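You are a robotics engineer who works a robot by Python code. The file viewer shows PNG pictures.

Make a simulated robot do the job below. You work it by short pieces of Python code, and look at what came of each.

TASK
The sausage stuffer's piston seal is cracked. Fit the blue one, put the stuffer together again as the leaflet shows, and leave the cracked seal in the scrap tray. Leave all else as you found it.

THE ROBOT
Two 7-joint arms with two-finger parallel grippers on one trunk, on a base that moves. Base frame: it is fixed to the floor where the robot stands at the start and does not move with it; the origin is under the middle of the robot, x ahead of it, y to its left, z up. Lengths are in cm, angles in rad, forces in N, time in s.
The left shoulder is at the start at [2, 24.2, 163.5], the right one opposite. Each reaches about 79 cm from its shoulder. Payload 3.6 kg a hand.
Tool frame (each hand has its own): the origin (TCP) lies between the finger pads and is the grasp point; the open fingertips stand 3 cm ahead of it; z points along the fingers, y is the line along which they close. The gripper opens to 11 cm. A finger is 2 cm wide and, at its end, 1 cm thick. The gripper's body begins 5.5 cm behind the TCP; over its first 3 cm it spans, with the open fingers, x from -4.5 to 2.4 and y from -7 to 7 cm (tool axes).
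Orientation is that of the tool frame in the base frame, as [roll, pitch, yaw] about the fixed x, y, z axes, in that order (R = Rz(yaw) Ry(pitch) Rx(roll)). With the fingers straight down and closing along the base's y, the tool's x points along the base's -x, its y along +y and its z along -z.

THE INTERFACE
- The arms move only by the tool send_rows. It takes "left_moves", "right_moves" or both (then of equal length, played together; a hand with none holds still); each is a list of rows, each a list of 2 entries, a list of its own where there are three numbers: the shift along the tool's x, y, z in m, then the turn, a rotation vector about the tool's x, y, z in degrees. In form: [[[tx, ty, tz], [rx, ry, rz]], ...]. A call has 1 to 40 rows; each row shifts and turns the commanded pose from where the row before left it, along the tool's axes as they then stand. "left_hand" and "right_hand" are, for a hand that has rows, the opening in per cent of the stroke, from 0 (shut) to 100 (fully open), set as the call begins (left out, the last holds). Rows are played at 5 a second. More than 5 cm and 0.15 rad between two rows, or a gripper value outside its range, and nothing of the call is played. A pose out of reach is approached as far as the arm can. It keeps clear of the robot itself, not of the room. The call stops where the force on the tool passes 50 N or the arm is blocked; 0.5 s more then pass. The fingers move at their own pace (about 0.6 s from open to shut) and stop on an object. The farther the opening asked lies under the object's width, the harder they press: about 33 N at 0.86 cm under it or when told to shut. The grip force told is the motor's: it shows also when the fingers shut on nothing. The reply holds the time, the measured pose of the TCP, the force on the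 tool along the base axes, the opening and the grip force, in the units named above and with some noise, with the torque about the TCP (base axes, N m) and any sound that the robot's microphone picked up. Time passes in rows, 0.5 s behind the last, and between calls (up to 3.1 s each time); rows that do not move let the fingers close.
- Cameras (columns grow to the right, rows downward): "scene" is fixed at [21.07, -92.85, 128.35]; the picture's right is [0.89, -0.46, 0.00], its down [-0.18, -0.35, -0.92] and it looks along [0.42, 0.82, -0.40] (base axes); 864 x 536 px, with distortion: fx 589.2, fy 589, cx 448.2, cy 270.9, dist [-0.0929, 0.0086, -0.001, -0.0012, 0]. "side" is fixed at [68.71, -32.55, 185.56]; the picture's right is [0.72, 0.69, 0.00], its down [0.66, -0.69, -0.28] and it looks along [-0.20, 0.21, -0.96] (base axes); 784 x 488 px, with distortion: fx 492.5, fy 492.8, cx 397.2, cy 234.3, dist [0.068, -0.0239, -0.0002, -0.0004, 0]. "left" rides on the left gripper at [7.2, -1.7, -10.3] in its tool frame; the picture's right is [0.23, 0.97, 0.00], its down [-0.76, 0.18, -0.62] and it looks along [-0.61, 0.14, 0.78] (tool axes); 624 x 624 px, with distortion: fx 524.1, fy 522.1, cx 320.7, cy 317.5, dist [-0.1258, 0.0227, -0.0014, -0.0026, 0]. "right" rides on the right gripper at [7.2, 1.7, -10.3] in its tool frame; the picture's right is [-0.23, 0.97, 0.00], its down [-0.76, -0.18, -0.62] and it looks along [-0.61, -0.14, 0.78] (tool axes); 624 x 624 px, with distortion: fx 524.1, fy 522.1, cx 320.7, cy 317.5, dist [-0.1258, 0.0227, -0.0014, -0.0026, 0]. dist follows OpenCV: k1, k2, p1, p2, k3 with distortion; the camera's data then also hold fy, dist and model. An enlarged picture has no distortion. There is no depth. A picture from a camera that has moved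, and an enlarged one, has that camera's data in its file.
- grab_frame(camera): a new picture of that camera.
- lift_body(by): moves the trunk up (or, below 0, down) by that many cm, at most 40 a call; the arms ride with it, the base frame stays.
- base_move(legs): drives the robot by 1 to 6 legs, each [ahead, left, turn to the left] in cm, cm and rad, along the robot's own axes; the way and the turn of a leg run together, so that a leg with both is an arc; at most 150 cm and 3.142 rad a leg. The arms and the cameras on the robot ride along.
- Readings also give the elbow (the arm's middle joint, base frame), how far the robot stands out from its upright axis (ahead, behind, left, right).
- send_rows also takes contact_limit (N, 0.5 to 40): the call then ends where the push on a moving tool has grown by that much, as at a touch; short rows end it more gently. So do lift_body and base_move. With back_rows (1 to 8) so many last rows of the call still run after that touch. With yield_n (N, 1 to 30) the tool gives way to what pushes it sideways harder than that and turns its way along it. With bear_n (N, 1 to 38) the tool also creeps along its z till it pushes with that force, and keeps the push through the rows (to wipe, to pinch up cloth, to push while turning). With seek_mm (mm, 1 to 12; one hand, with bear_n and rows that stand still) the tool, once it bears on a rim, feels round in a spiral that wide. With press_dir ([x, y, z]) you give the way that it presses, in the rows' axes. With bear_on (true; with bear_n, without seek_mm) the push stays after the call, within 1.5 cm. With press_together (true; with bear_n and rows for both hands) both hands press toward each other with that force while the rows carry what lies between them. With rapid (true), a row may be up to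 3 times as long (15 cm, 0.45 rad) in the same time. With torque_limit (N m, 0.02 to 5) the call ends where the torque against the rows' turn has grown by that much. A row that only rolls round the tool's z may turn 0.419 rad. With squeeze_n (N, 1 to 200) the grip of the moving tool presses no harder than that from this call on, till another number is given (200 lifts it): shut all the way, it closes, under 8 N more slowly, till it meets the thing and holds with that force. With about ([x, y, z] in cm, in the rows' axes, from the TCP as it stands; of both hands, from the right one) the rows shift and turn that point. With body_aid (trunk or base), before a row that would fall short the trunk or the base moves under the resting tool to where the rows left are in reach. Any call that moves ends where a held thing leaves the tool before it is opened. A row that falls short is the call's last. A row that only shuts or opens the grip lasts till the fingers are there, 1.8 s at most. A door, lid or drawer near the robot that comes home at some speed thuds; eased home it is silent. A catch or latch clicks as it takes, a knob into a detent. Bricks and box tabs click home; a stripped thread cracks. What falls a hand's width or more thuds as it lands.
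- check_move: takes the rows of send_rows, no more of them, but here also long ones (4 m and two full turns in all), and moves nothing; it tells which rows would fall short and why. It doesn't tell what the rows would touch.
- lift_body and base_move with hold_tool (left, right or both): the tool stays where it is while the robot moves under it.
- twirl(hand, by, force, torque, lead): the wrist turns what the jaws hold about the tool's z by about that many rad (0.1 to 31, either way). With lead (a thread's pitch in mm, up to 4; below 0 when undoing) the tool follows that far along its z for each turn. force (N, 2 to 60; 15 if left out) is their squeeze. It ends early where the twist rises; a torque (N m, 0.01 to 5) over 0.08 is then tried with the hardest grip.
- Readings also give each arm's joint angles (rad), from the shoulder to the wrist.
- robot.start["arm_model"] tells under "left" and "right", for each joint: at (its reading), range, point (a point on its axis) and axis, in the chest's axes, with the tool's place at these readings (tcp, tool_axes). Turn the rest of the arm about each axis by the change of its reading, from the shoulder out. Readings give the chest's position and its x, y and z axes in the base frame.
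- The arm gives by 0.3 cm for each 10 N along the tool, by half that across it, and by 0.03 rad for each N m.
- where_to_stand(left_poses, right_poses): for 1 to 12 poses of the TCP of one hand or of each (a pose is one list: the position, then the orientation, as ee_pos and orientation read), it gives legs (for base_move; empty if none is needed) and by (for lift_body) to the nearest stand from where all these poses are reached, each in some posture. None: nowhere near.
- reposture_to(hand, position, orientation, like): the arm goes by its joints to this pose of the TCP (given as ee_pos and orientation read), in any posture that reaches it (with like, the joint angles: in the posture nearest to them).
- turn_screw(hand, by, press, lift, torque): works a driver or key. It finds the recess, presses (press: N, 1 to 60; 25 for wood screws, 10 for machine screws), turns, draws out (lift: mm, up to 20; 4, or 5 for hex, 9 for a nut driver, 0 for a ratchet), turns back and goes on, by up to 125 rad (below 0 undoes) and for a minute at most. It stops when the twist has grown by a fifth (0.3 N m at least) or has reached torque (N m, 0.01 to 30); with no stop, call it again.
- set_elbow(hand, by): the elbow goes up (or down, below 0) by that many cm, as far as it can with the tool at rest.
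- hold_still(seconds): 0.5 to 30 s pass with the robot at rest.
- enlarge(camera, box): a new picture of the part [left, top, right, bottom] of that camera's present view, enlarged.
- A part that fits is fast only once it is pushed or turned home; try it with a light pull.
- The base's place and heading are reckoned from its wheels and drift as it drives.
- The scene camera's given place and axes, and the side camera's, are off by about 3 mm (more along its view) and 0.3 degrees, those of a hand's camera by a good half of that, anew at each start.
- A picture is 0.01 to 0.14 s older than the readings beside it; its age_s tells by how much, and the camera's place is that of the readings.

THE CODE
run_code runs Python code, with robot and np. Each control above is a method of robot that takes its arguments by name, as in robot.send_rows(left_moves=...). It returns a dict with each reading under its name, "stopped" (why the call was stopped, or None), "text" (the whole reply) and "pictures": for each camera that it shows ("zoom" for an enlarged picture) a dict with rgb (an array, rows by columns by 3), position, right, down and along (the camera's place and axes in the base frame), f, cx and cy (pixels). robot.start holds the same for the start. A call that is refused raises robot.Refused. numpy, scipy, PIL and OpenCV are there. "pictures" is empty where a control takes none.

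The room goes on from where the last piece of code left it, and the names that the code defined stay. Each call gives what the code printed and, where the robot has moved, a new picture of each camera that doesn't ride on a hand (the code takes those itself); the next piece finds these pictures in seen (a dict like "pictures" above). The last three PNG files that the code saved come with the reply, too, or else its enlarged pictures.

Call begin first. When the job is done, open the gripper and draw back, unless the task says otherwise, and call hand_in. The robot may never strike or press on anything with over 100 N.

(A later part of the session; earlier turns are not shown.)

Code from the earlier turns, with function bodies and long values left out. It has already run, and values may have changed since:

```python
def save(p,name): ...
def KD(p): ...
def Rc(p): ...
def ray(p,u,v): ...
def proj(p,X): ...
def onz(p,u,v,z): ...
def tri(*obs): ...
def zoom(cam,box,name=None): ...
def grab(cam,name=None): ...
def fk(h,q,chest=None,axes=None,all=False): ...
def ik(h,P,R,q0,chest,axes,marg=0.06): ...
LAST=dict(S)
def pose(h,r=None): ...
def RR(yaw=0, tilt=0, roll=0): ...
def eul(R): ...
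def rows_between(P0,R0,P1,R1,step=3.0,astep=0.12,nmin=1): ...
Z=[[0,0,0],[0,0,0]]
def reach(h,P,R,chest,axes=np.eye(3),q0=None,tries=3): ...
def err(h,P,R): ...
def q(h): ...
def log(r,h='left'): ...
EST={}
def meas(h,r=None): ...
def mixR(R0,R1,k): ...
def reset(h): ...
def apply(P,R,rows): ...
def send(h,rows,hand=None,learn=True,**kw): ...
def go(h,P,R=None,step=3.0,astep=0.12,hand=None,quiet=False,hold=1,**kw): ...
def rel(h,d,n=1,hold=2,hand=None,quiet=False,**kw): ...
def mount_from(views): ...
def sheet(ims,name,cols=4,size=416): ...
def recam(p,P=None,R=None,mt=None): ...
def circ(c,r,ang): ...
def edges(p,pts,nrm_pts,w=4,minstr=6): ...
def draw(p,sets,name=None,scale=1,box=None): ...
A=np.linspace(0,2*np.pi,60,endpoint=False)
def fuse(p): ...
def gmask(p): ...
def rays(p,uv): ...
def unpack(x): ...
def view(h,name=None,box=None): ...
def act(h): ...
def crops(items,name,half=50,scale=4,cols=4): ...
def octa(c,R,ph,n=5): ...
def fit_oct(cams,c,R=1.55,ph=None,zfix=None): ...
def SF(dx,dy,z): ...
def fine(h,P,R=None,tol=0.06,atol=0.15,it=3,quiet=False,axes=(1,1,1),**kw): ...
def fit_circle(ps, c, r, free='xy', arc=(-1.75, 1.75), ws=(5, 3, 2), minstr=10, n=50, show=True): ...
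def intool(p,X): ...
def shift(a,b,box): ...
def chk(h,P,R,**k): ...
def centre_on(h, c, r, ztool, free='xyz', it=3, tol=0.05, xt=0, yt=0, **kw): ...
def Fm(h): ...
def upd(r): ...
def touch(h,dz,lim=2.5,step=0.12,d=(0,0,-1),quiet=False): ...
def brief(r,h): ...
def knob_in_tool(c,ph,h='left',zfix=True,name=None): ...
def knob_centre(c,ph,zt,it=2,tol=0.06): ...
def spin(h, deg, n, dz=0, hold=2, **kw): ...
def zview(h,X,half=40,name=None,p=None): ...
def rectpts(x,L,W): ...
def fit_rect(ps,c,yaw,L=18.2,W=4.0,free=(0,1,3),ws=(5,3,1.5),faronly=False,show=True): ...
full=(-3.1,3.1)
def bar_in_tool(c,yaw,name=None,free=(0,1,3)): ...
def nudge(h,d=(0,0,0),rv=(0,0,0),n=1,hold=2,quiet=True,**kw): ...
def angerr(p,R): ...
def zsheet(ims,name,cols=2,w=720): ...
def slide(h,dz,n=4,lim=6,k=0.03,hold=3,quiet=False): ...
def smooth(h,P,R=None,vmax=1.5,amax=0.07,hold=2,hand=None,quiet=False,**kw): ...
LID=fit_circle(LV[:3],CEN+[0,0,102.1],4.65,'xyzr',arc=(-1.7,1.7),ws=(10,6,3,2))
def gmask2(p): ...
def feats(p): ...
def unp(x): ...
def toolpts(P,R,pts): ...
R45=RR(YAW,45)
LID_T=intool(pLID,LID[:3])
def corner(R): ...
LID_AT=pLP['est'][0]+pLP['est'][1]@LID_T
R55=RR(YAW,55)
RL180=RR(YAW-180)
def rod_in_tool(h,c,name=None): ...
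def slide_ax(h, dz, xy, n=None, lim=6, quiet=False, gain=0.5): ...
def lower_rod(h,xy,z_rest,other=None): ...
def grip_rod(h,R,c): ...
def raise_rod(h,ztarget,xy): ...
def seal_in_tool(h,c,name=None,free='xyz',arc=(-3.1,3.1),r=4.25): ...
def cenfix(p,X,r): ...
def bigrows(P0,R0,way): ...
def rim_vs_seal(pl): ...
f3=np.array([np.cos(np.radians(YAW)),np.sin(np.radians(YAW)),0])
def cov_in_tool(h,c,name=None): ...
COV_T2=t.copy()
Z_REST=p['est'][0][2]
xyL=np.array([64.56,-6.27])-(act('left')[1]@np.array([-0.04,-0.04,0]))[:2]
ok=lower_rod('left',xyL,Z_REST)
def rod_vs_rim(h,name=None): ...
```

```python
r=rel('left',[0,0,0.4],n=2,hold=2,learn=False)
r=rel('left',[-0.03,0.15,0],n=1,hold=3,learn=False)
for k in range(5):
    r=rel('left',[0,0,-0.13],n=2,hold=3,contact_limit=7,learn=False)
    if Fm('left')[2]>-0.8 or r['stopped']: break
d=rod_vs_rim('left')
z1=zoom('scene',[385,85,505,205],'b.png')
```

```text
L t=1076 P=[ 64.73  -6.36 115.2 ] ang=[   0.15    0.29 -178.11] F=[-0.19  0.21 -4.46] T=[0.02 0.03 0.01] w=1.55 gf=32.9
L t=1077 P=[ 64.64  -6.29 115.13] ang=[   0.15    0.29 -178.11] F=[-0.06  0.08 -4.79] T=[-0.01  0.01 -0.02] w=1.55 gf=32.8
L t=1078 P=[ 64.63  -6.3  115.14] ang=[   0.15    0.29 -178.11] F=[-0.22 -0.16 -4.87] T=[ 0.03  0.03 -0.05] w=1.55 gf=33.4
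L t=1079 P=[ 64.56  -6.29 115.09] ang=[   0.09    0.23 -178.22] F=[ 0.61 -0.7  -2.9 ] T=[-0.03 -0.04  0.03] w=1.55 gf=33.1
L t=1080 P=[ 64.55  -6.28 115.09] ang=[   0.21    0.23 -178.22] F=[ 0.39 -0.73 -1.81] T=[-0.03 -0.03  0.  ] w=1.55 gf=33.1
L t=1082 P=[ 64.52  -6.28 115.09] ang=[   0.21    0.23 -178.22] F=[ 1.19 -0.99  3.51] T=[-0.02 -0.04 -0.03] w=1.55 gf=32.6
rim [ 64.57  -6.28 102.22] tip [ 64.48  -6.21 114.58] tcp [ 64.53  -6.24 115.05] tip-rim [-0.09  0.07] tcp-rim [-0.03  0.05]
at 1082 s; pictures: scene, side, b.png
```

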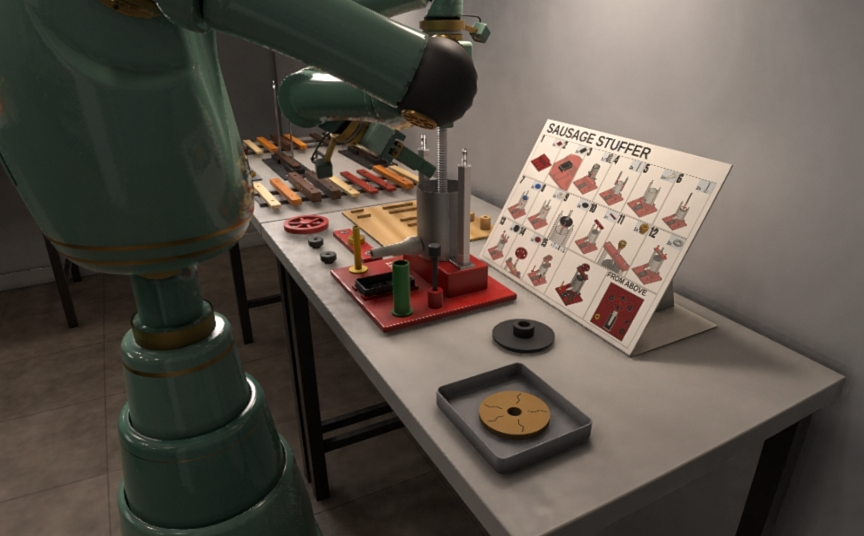

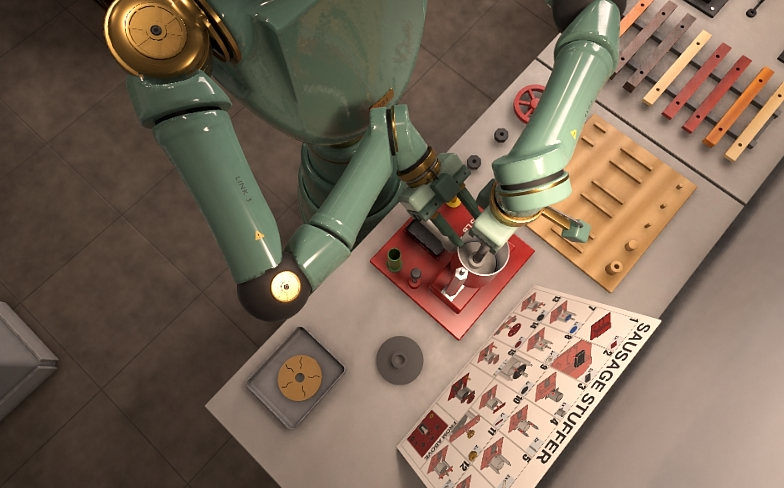

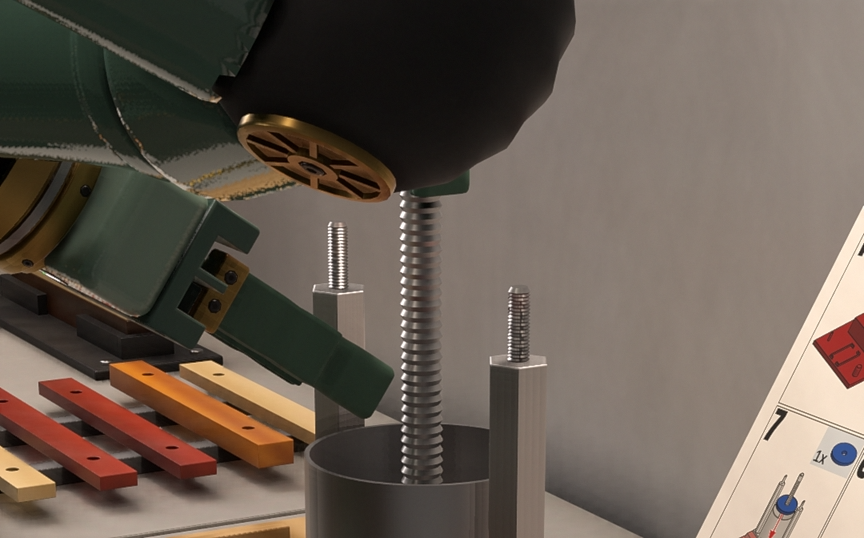

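```python
r=rel('left',[0,0,0.08],hold=2,learn=False)
r=send('left',[Z]*4,hand=30); brief(r,'left')
r=rel('left',[0,0,6],n=5,contact_limit=5,learn=False)
d=rod_vs_rim('left')
pz=zview('left',[64.55,-6.29,97],130,'a.png')
r=go('left',[64.55,-6.3,126],RL180)
r=go('left',[62,20,126],RL180)
E=EST['right']
way=[([59.5,-6.4,112],R55),([60,-6.4,121],R55),([66,-29.5,120],R45),([65.1,-29.37,92],R45),([65.1,-29.37,88],R45)]
rows=bigrows(E['P'],E['R'],way); print(len(rows)); print(robot.check_move(right_moves=rows)['text'])
```

```text
L t=1082 P=[ 64.54  -6.28 115.09] ang=[   0.21    0.23 -178.22] F=[ 0.45 -0.69  1.24] T=[-0.07 -0.04  0.01] w=1.55 gf=32.6
L t=1084 P=[ 64.59  -6.26 115.05] ang=[   0.21    0.23 -178.22] F=[-0.02  0.01 -0.72] T=[0.01 0.02 0.01] w=3.38 gf=0.1
L t=1087 P=[ 64.67  -6.06 120.8 ] ang=[   0.21    0.23 -178.22] F=[-0.06  0.11 -0.13] T=[-0.01  0.04  0.04] w=3.38 gf=0.1
rim [ 64.61  -6.23 102.22] tip [ 64.55  -6.22 114.58] tcp [ 64.58  -6.13 120.81] tip-rim [-0.06  0.01] tcp-rim [-0.03  0.1 ]
L t=1088 P=[ 64.58  -6.21 125.85] ang=[  -0.03   -0.17 -178.22] F=[ 0.1 -0.8 -0.1] T=[-0.02  0.01 -0.01] w=3.38 gf=0.1
L t=1090 P=[ 62.02  20.02 126.1 ] ang=[  -0.03   -0.29 -178.22] F=[ 0.5  0.4 -0.9] T=[-0.03  0.02  0.02] w=3.38 gf=0.0
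13
every row is in reach
at 1090 s; pictures: scene, side, a.png
```

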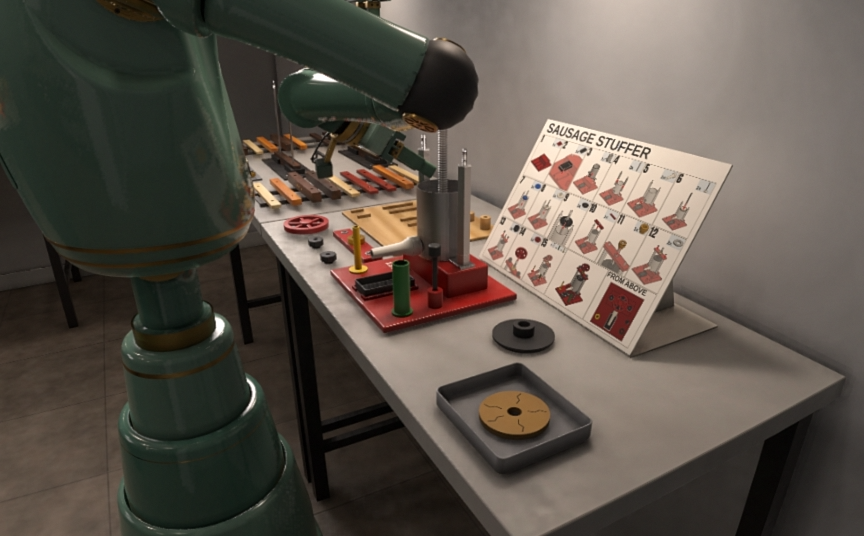

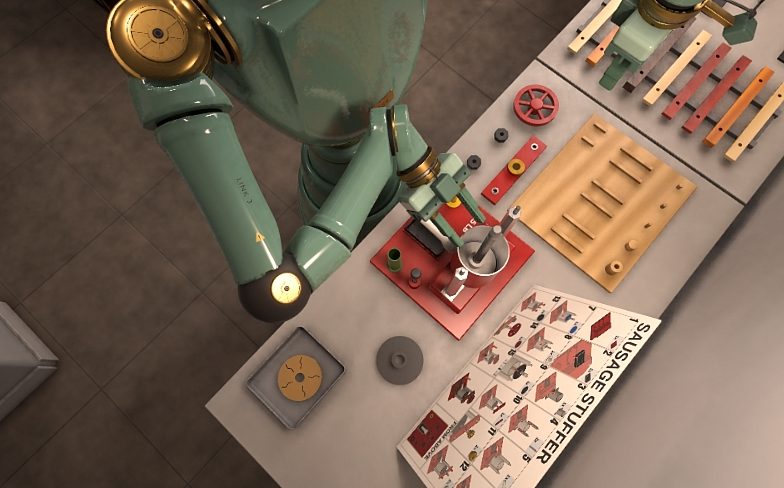

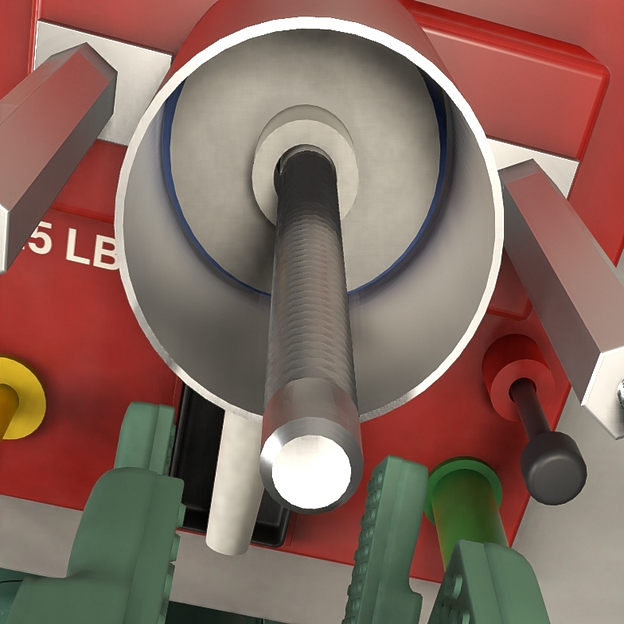

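```python
for P_,R_,st in [([59.5,-6.4,112],R55,2),([60,-6.4,121],R55,2.5),([66,-29.5,120],R45,3),([65.1,-29.37,92],R45,2.5),([65.1,-29.37,90],R45,1)]:
    r=go('right',P_,R_,step=st)
    if r['stopped'] or 'out of reach' in r['text']: break
q('right'); print(LID,LID_AT,LID_T)
def lid_in_tool(h,c,name=None):
    p=view(h)
    x=fit_circle(p,c,4.67,'xyz',arc=(-3.1,3.1),ws=(6,3,1.5),n=80,show=False,minstr=5)
    t=intool(p,x[:3]); print('  lid',x[:3],'tool',t,'tcp',p['est'][0])
    if name: draw(p,[circ(x[:3],4.67,A),circ(x[:3]+[0,0,1.6],1.6,A[::2])],name,1.5)
    return p,x[:3],t
p,c,t=lid_in_tool('right',[66.5,-29.3,84.85],'a.png')
```

```text
R t=1092 P=[ 59.45  -6.44 111.98] ang=[ -0.03 -54.95   1.7 ] F=[ 0.   0.2 -0.2] T=[-0.01  0.02  0.  ] w=4.68 gf=0.1
R t=1093 P=[ 60.08  -6.39 121.14] ang=[ -0.03 -54.95   1.7 ] F=[0.3 0.7 0.3] T=[ 0.   -0.01 -0.01] w=4.68 gf=0.1
R t=1095 P=[ 65.79 -29.37 120.18] ang=[  0.26 -45.49   1.64] F=[ 0.1 -0.3  0.6] T=[ 0.03 -0.01  0.01] w=4.68 gf=0.0
R t=1098 P=[ 64.85 -29.2   92.08] ang=[ -0.03 -45.03   1.75] F=[-1.1 -0.4 -0.1] T=[-0.01 -0.02 -0.02] w=4.68 gf=0.0
R t=1099 P=[ 64.94 -29.26  90.04] ang=[ -0.03 -45.03   1.75] F=[0.6 0.2 0.3] T=[-0.02  0.01  0.02] w=4.68 gf=0.1
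right [ 0.71  0.95 -1.49  1.74  0.17 -0.89  1.78] elbow [35.44, -47.83, 119.51] chest [20.95, -0.04, 135.35] ["right joints allow a turn about the tool's z of: [2.967, -5.585]"]
[ 64.59  -6.24 102.57   4.67] [ 66.51 -29.35  84.85] [ 1.08 -0.03  3.07]
  lid [ 66.59 -29.25  84.83] tool [2.55 0.03 4.85] tcp [ 64.96 -29.32  90.06]
at 1099 s; pictures: scene, side, a.png
```

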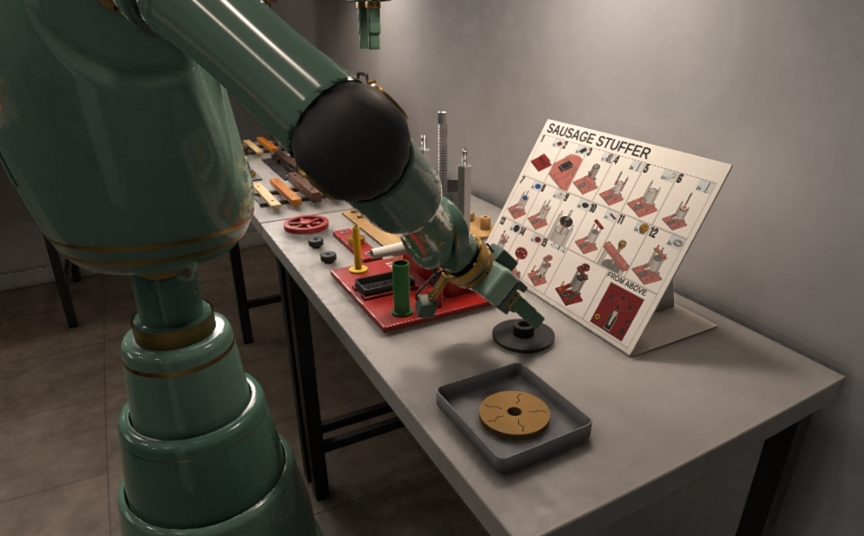

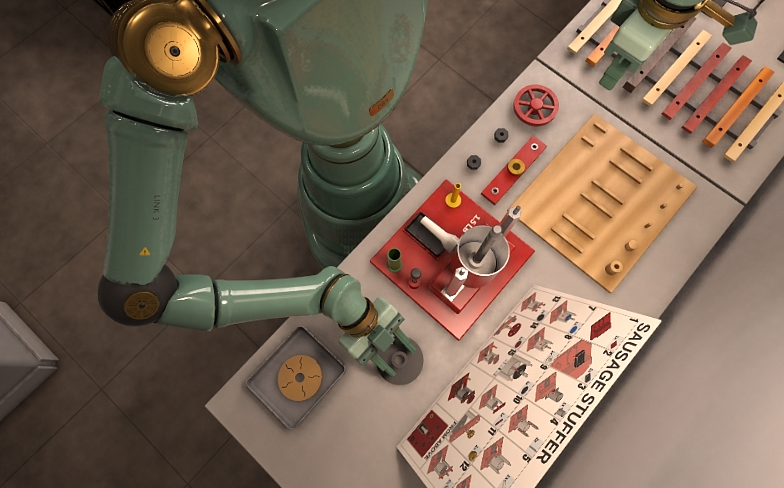

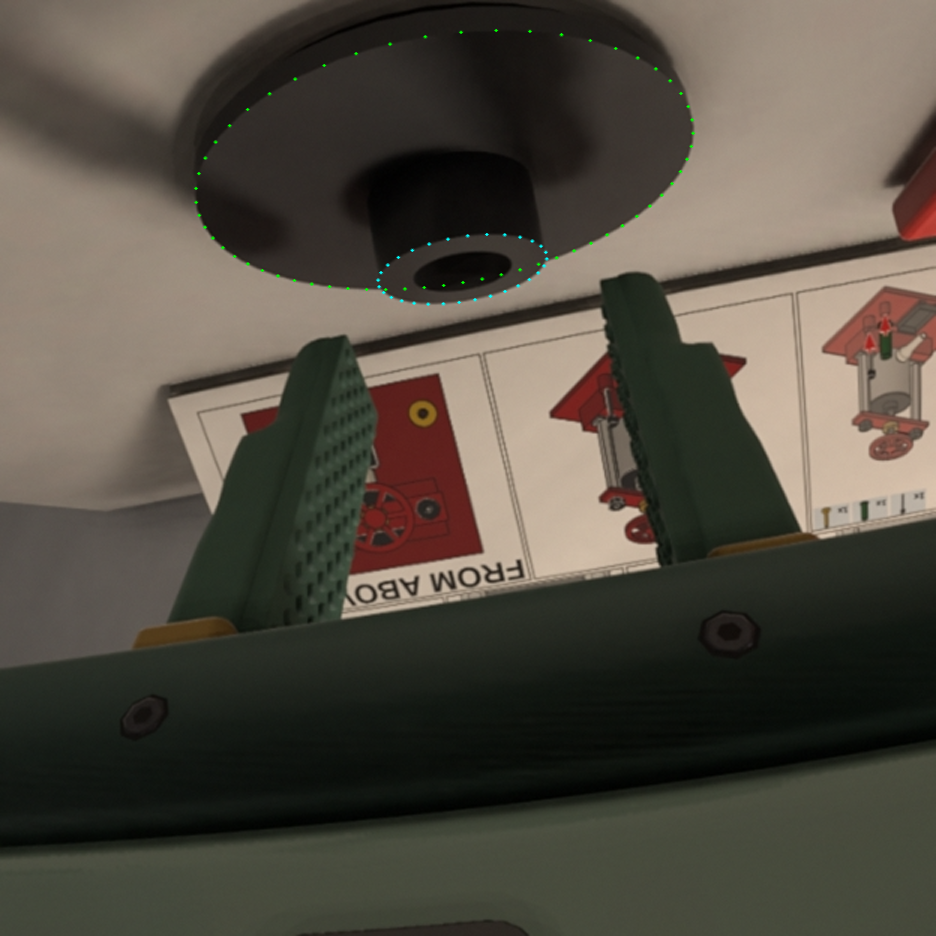

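```python
Pg=np.array([66.57,-29.27,84.84])-corner(R45)+[0,0,0.17]; print(Pg)
r=go('right',Pg+[0,0,0.5],R45,step=0.7,contact_limit=4)
p,c,t=lid_in_tool('right',[66.57,-29.27,84.84])
nudge('right',c-corner(R45)+[0,0,0.15]-p['est'][0],angerr(p,R45),n=4,quiet=False,contact_limit=3)
p,c,t=lid_in_tool('right',c,'a.png'); print(p['est'][1]@t-corner(R45),angerr(p,R45))
```

```text
[ 65.16 -29.32  87.94]
R t=1100 P=[ 65.16 -29.28  88.51] ang=[ -0.03 -45.03   1.75] F=[-0.1 -0.6 -0.7] T=[-0.01  0.02 -0.06] w=4.68 gf=0.0
  lid [ 66.6  -29.24  84.84] tool [ 1.66 -0.    3.63] tcp [ 65.2  -29.28  88.57]
R t=1101 P=[ 65.29 -29.27  87.9 ] ang=[ -0.15 -44.98   2.38] F=[-0.11 -0.06 -0.31] T=[0.   0.   0.01] w=4.68 gf=0.1
  lid [ 66.6  -29.27  84.87] tool [1.27 0.06 3.1 ] tcp [ 65.31 -29.38  87.96]
[-0.12  0.06 -0.15] [ 0.12  0.01 -0.26]
at 1101 s; pictures: scene, side, a.png
```

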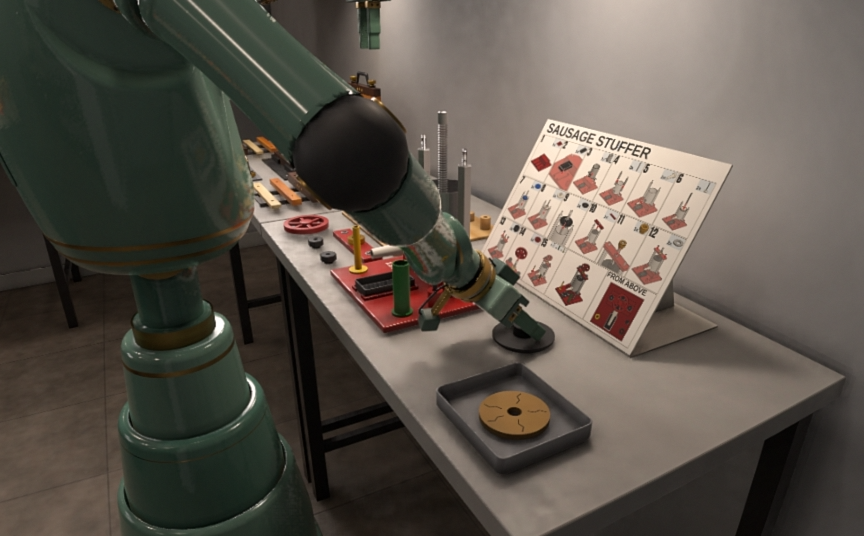

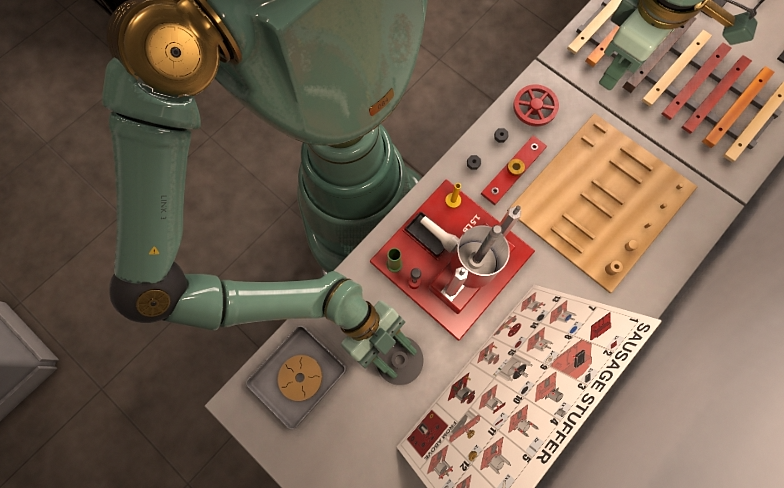

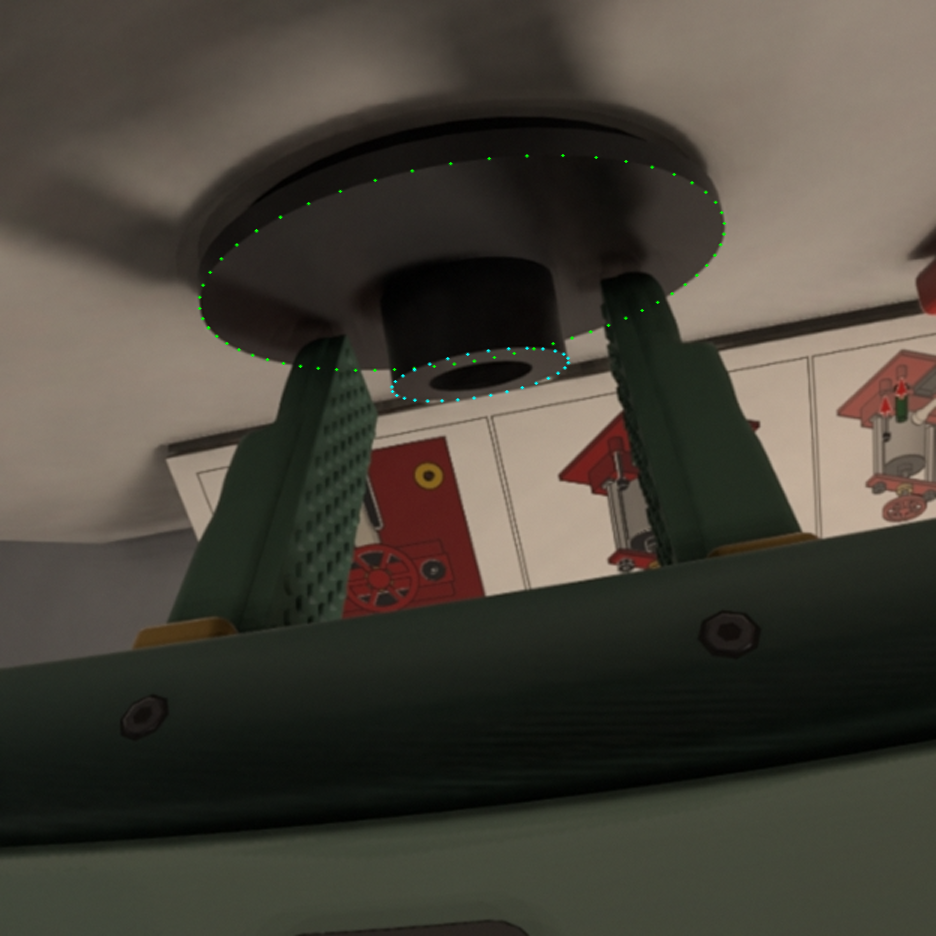

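```python
r=send('right',[Z]*7,hand=0,squeeze_n=10); brief(r,'right')
r=send('right',[Z]*4,hand=0,squeeze_n=200); brief(r,'right')
p,c,t=lid_in_tool('right',c)
r=rel('right',[0,0,1],n=4,contact_limit=8,learn=False)
r=rel('right',[0,0,4],n=5,contact_limit=8,learn=False)
P,R=act('right'); p,c,t=lid_in_tool('right',P+R@t,'a.png'); LID_T2=t.copy(); off=R45@LID_T2; print(off)
```

```text
R t=1104 P=[ 65.29 -29.27  87.91] ang=[ -0.15 -44.98   2.38] F=[ 0.   -0.37  0.63] T=[0.   0.01 0.01] w=3.13 gf=8.5
R t=1105 P=[ 65.28 -29.27  87.93] ang=[  0.02 -44.86   2.1 ] F=[-0.2  -0.02 -0.06] T=[0.03 0.02 0.02] w=3.1 gf=31.5
  lid [ 66.63 -29.23  84.87] tool [1.24 0.06 3.14] tcp [ 65.29 -29.34  87.97]
R t=1106 P=[ 65.24 -29.4   88.7 ] ang=[  0.02 -44.86   2.1 ] F=[ 0.1  -0.17 -0.04] T=[-0.04  0.02  0.  ] w=3.1 gf=31.7
R t=1108 P=[ 65.1  -29.31  92.97] ang=[  0.02 -44.86   2.1 ] F=[ 0.36  0.02 -0.64] T=[ 0.04 -0.02  0.04] w=3.1 gf=31.3
  lid [ 66.46 -29.26  89.91] tool [1.24 0.06 3.14] tcp [ 65.13 -29.37  93.01]
[ 1.34  0.11 -3.1 ]
at 1108 s; pictures: scene, side, a.png
```

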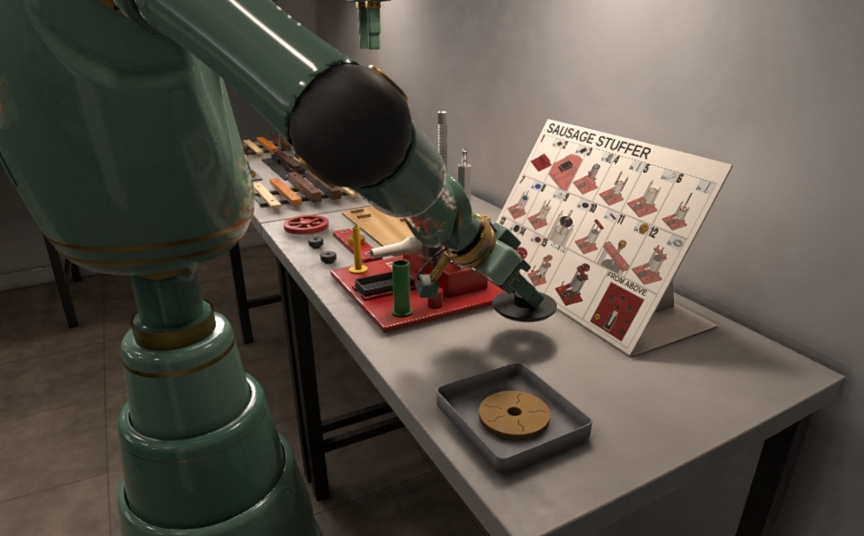

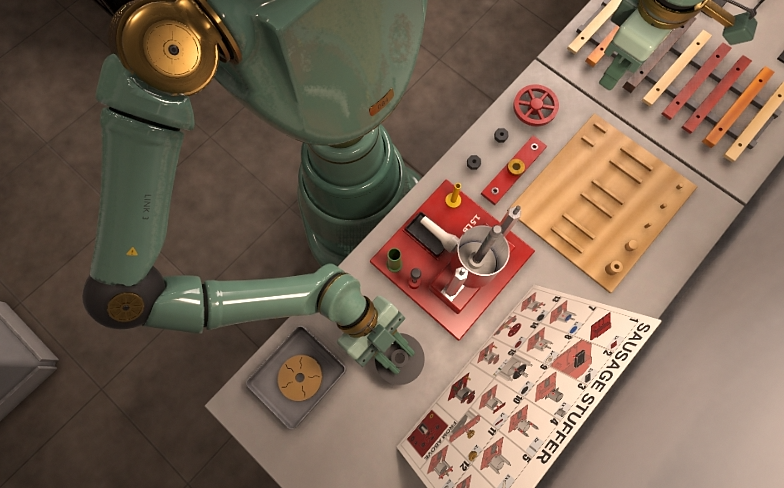

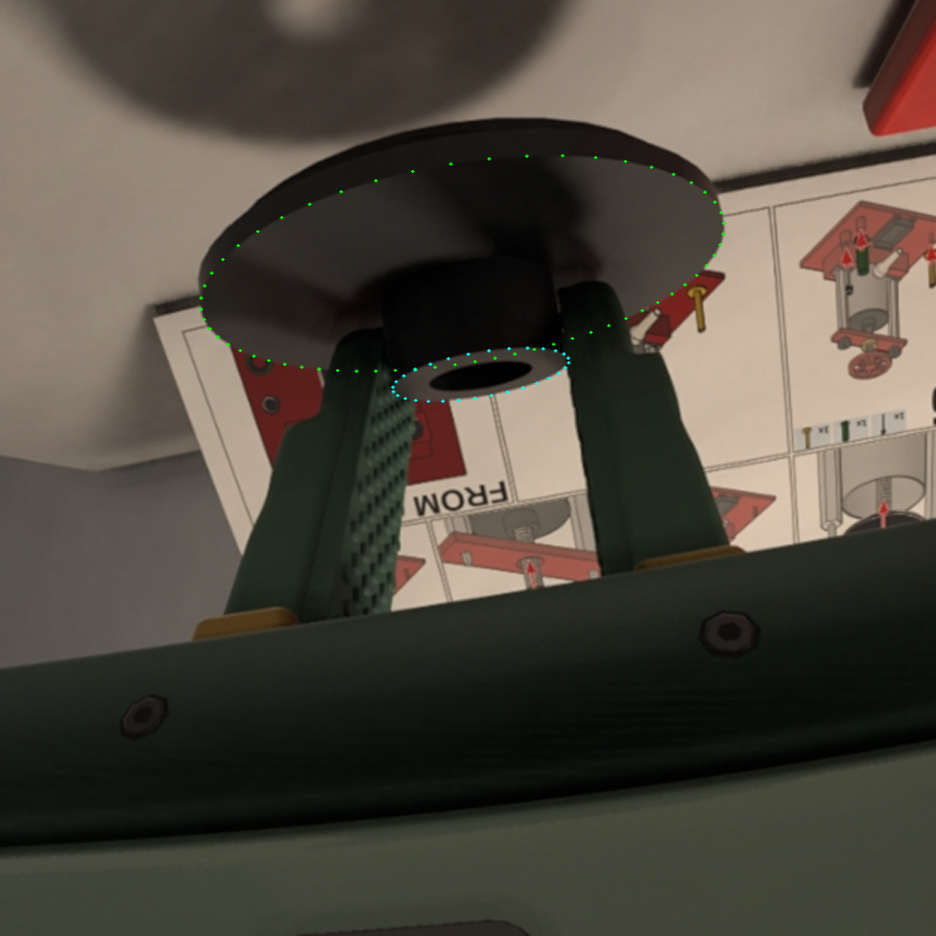

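```python
r=smooth('right',[66,-29.5,121],R45,vmax=3)
Pt=np.r_[np.array([64.53,-6.26])-off[:2],119.8]
r=smooth('right',[Pt[0],Pt[1],121],R45,vmax=3)
r=smooth('right',Pt,R45,vmax=1)
fine('right',Pt,R45); q('right')
p,c,t=lid_in_tool('right',Pt+off)
rod=np.array([64.53,-6.26,114.58])
pz=zview('right',rod-[0,0,1.5],80)
draw(pz,[circ(rod,0.6,A[::3]),circ(rod-[0,0,0.2],0.8,A[::3]),circ(rod-[0,0,2.1],0.8,A[::3])],'a.png',1.3)
z1=zoom('scene',[385,70,505,190],'b.png')
z2=zoom('side',[455,190,545,280],'c.png')
```

```text
R t=1112 P=[ 66.11 -29.69 121.25] ang=[  0.03 -44.86   1.81] F=[ 0.06  0.   -0.63] T=[-0.02 -0.01 -0.03] w=3.1 gf=31.1
R t=1115 P=[ 63.08  -6.32 121.04] ang=[  0.03 -44.86   1.81] F=[ 0.12  0.29 -0.45] T=[-0.01  0.03  0.01] w=3.1 gf=31.2
R t=1116 P=[ 63.22  -6.28 119.98] ang=[  0.03 -44.86   1.81] F=[ 0.12  0.05 -0.61] T=[ 0.01  0.01 -0.03] w=3.1 gf=31.4
fine right at [ 63.25  -6.38 119.71] err [-0.06  0.01  0.09] [-0.08  0.31 -0.14] n 3
right [ 1.45  0.46 -1.49  2.21  1.41 -2.14  2.34] elbow [51.54, -35.33, 130.78] chest [20.94, -0.1, 135.32] ["right joints allow a turn about the tool's z of: [0.698, -5.411]"]
  lid [ 64.54  -6.24 116.62] tool [1.29 0.08 3.09] tcp [ 63.25  -6.38 119.71]
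at 1118 s; pictures: scene, side, a.png, b.png, c.png
```

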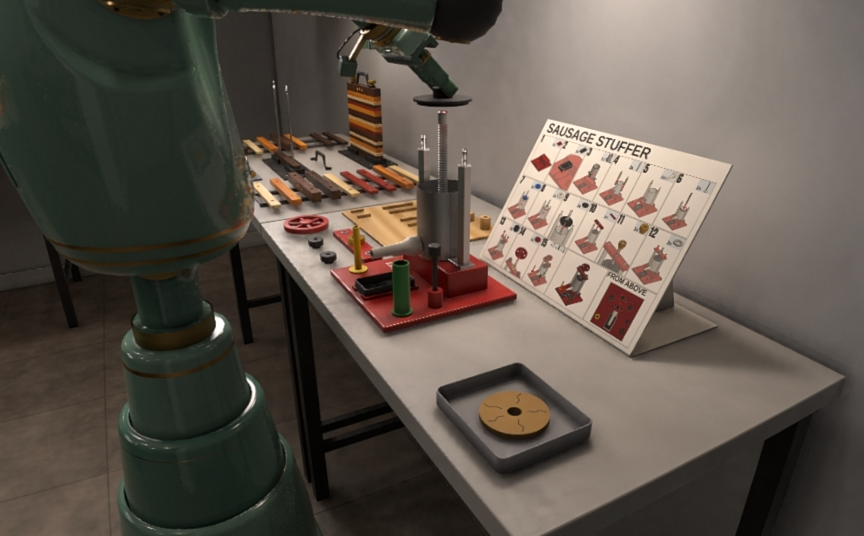

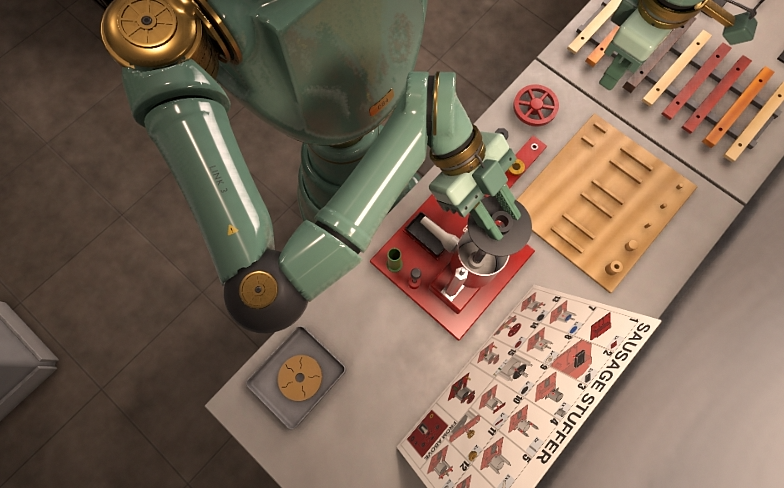

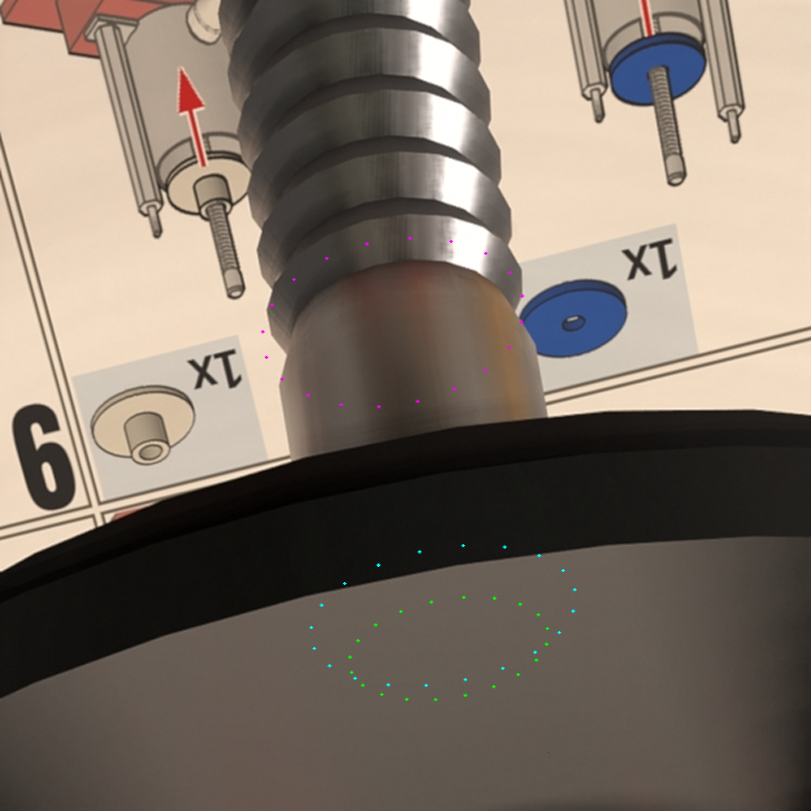

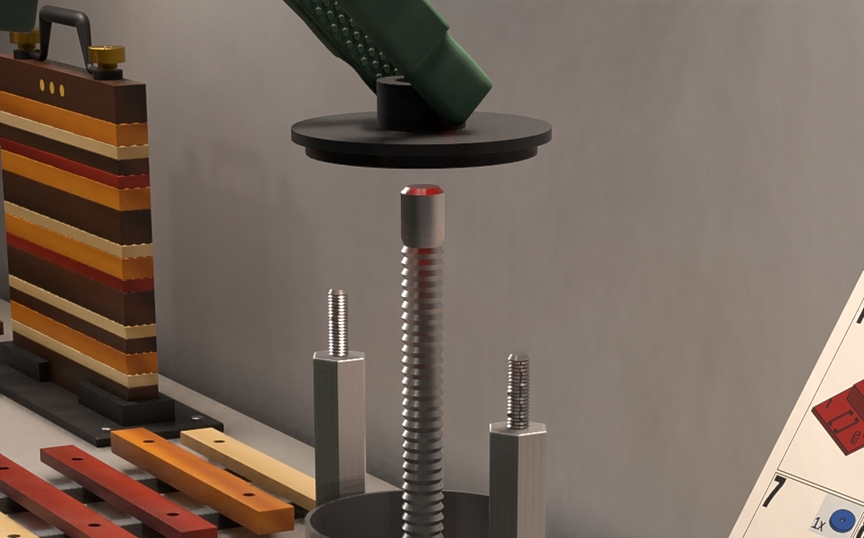

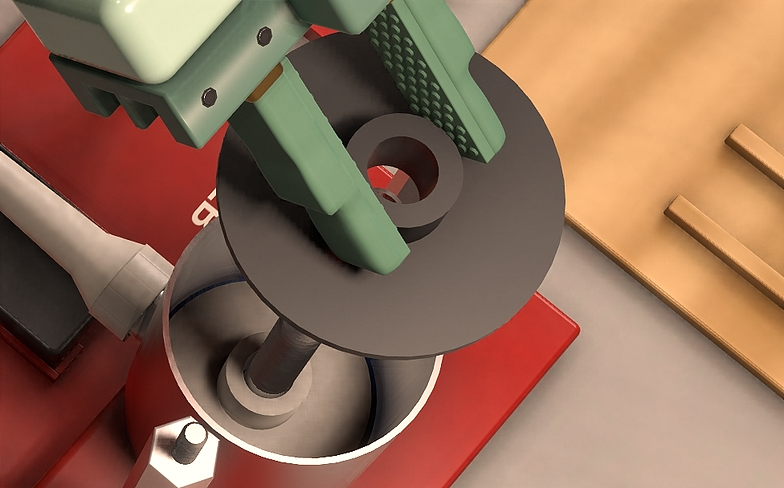

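```python
r=rel('right',[0.02,0,-0.7],n=3,hold=2,contact_limit=3,learn=False)
r=rel('right',[0,0,-1.5],n=10,hold=3,contact_limit=2.5,learn=False)
xy=np.array([63.24,-6.37])
while not r['stopped']:
    z=act('right')[0][2]; rem=z-106.9
    if rem<0.1: break
    r=slide_ax('right',-min(1.5,rem),xy,lim=3)
P,R=act('right'); print(P, angerr(view('right'),R45)); q('right')
p,c,t=lid_in_tool('right',P+R@LID_T2,'a.png')
z1=zoom('scene',[400,150,480,205],'b.png')
z2=zoom('side',[440,205,530,295],'c.png')
```

```text
R t=1120 P=[ 63.19  -6.36 119.02] ang=[  0.15 -45.38   1.98] F=[ 0.34 -0.47 -0.74] T=[-0.02  0.    0.01] w=3.1 gf=31.0
R t=1122 P=[ 63.19  -6.39 117.4 ] ang=[  0.15 -45.38   1.98] F=[-0.15 -0.17 -0.81] T=[0.02 0.03 0.01] w=3.1 gf=30.9
R t=1124 P=[ 63.16  -6.39 115.74] ang=[  0.21 -45.32   2.04] F=[ 0.14  0.06 -0.4 ] T=[0.02 0.   0.01] w=3.1 gf=31.7
R t=1126 P=[ 63.27  -6.36 114.44] ang=[  0.21 -45.32   2.04] F=[ 0.28  0.08 -0.76] T=[ 0.   -0.01  0.01] w=3.1 gf=31.0
R t=1128 P=[ 63.14  -6.3  112.76] ang=[  0.15 -45.44   2.04] F=[ 0.79 -0.41 -0.79] T=[-0.02  0.03  0.  ] w=3.1 gf=31.3
R t=1130 P=[ 63.14  -6.25 111.4 ] ang=[  0.09 -45.49   1.98] F=[ 1.01 -0.04 -0.6 ] T=[ 0.03 -0.04  0.03] w=3.1 gf=31.4
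R t=1132 P=[ 63.32  -6.33 110.02] ang=[  0.09 -45.26   1.92] F=[-0.03  0.   -1.25] T=[0.   0.05 0.  ] w=3.1 gf=31.7
R t=1134 P=[ 63.29  -6.33 108.48] ang=[  0.09 -45.26   1.92] F=[ 0.08 -0.05 -0.51] T=[ 0.    0.03 -0.01] w=3.1 gf=31.0
R t=1136 P=[ 63.21  -6.32 106.84] ang=[  0.09 -45.26   1.92] F=[ 1.22  0.3  -0.69] T=[ 0.01 -0.03  0.01] w=3.1 gf=31.4
[ 63.15  -6.37 106.92] [-0.07  0.31 -0.1 ]
right [ 1.2   0.46 -1.68  2.08  0.92 -1.89  2.25] elbow [49.51, -35.67, 123.72] chest [20.78, -0.01, 135.47] ["right joints allow a turn about the tool's z of: [1.92, -5.934]"]
  lid [ 64.44  -6.24 103.83] tool [1.28 0.08 3.09] tcp [ 63.15  -6.37 106.92]
at 1136 s; pictures: scene, side, a.png, b.png, c.png
```

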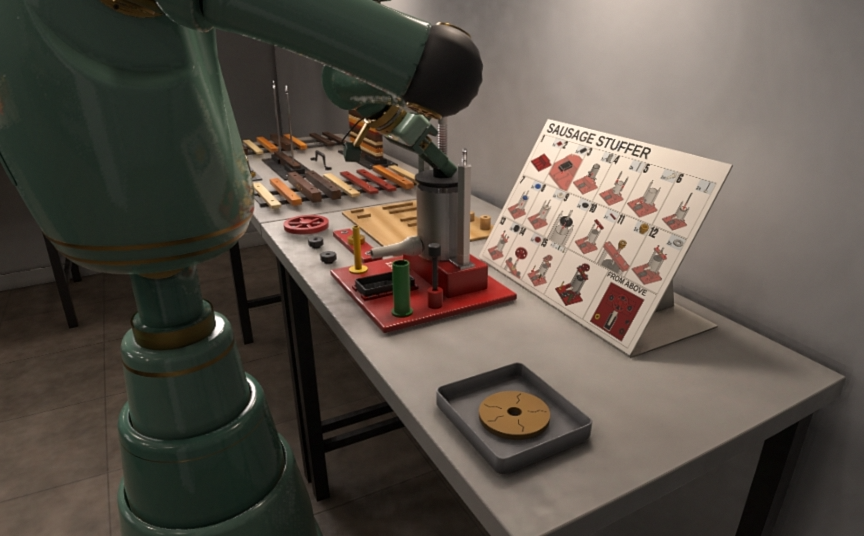

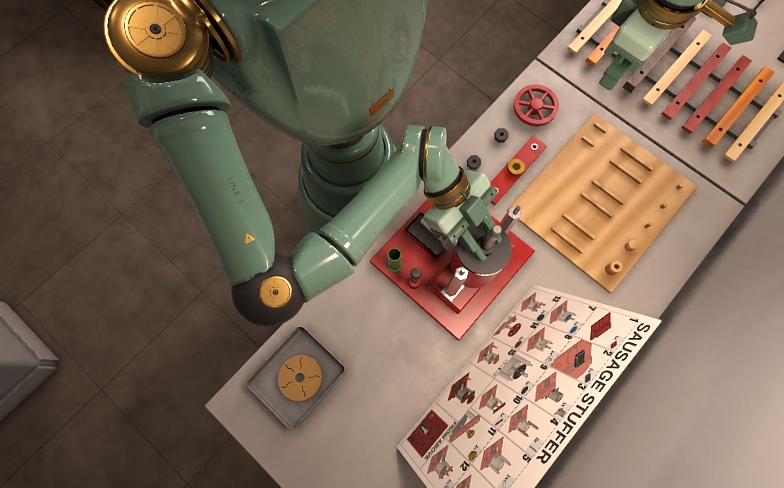

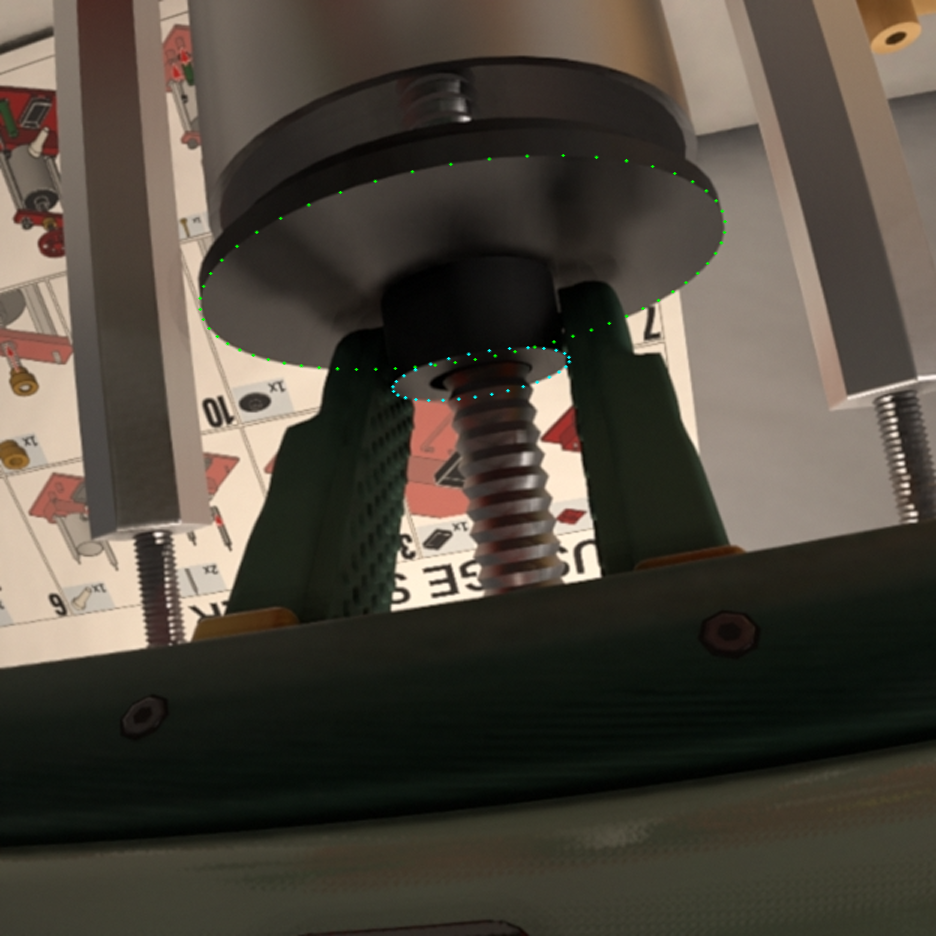

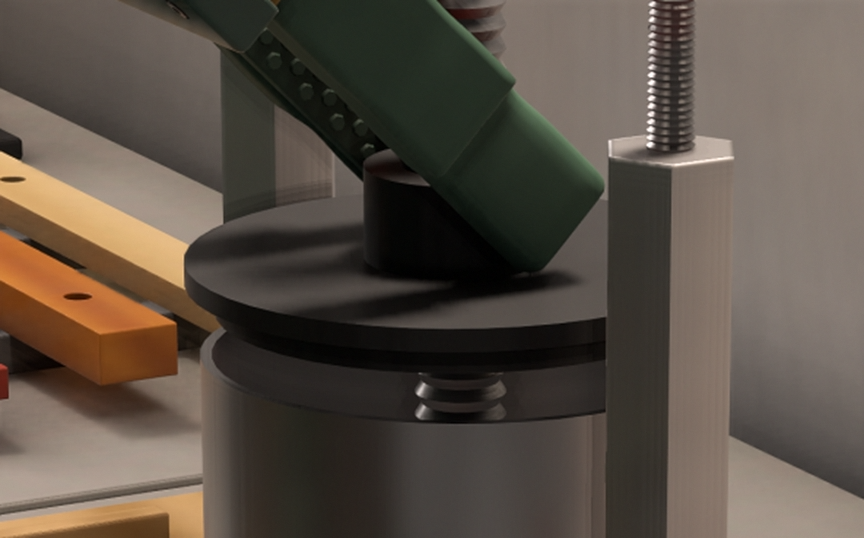

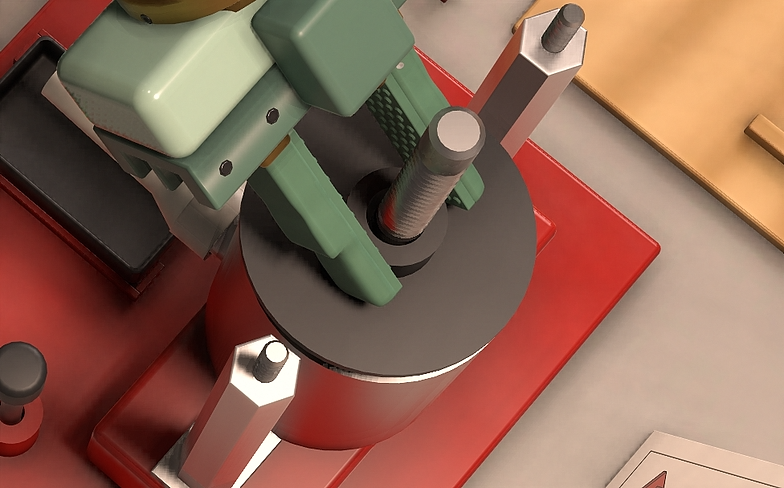

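```python
nudge('right',[0.12,0,-0.4],[-0.05,0.25,0],n=2,hold=3,quiet=False,contact_limit=3)
P,R=act('right'); p,c,t=lid_in_tool('right',P+R@LID_T2); print(angerr(p,R45))
z1=zoom('scene',[400,150,480,205],'a.png')
ok=touch('right',1.3,lim=3,step=0.1)
P,R=act('right'); p,c,t=lid_in_tool('right',P+R@LID_T2,'c.png'); print(angerr(p,R45))
z1=zoom('scene',[400,150,480,205],'b.png')
```

```text
R t=1138 P=[ 63.27  -6.42 106.56] ang=[ -0.21 -44.63   2.27] F=[-0.24  0.3  -0.61] T=[ 0.03  0.06 -0.02] w=3.1 gf=31.1
  lid [ 64.64  -6.31 103.51] tool [1.21 0.04 3.19] tcp [ 63.27  -6.39 106.63]
[ 0.13 -0.37 -0.18]
R t=1140 P=[ 63.5   -6.33 105.64] ang=[ -0.21 -44.63   2.27] F=[-0.2  0.4 -0.6] T=[-0.02  0.05 -0.02] w=3.1 gf=30.7 STOP stopped in row 11 (right hand): the force on the tool changed by as much as
touch R t=1141 P=[ 63.48  -6.29 105.62] ang=[ -0.03 -44.81   2.33] F=[-0.07 -0.38 -0.25] T=[ 0.03 -0.06 -0.03] w=3.1 gf=32.0
  lid [ 64.74  -6.25 102.55] tool [1.23 0.06 3.15] tcp [ 63.4   -6.35 105.66]
[ 0.11 -0.26 -0.18]
at 1141 s; pictures: scene, side, a.png, c.png, b.png
```

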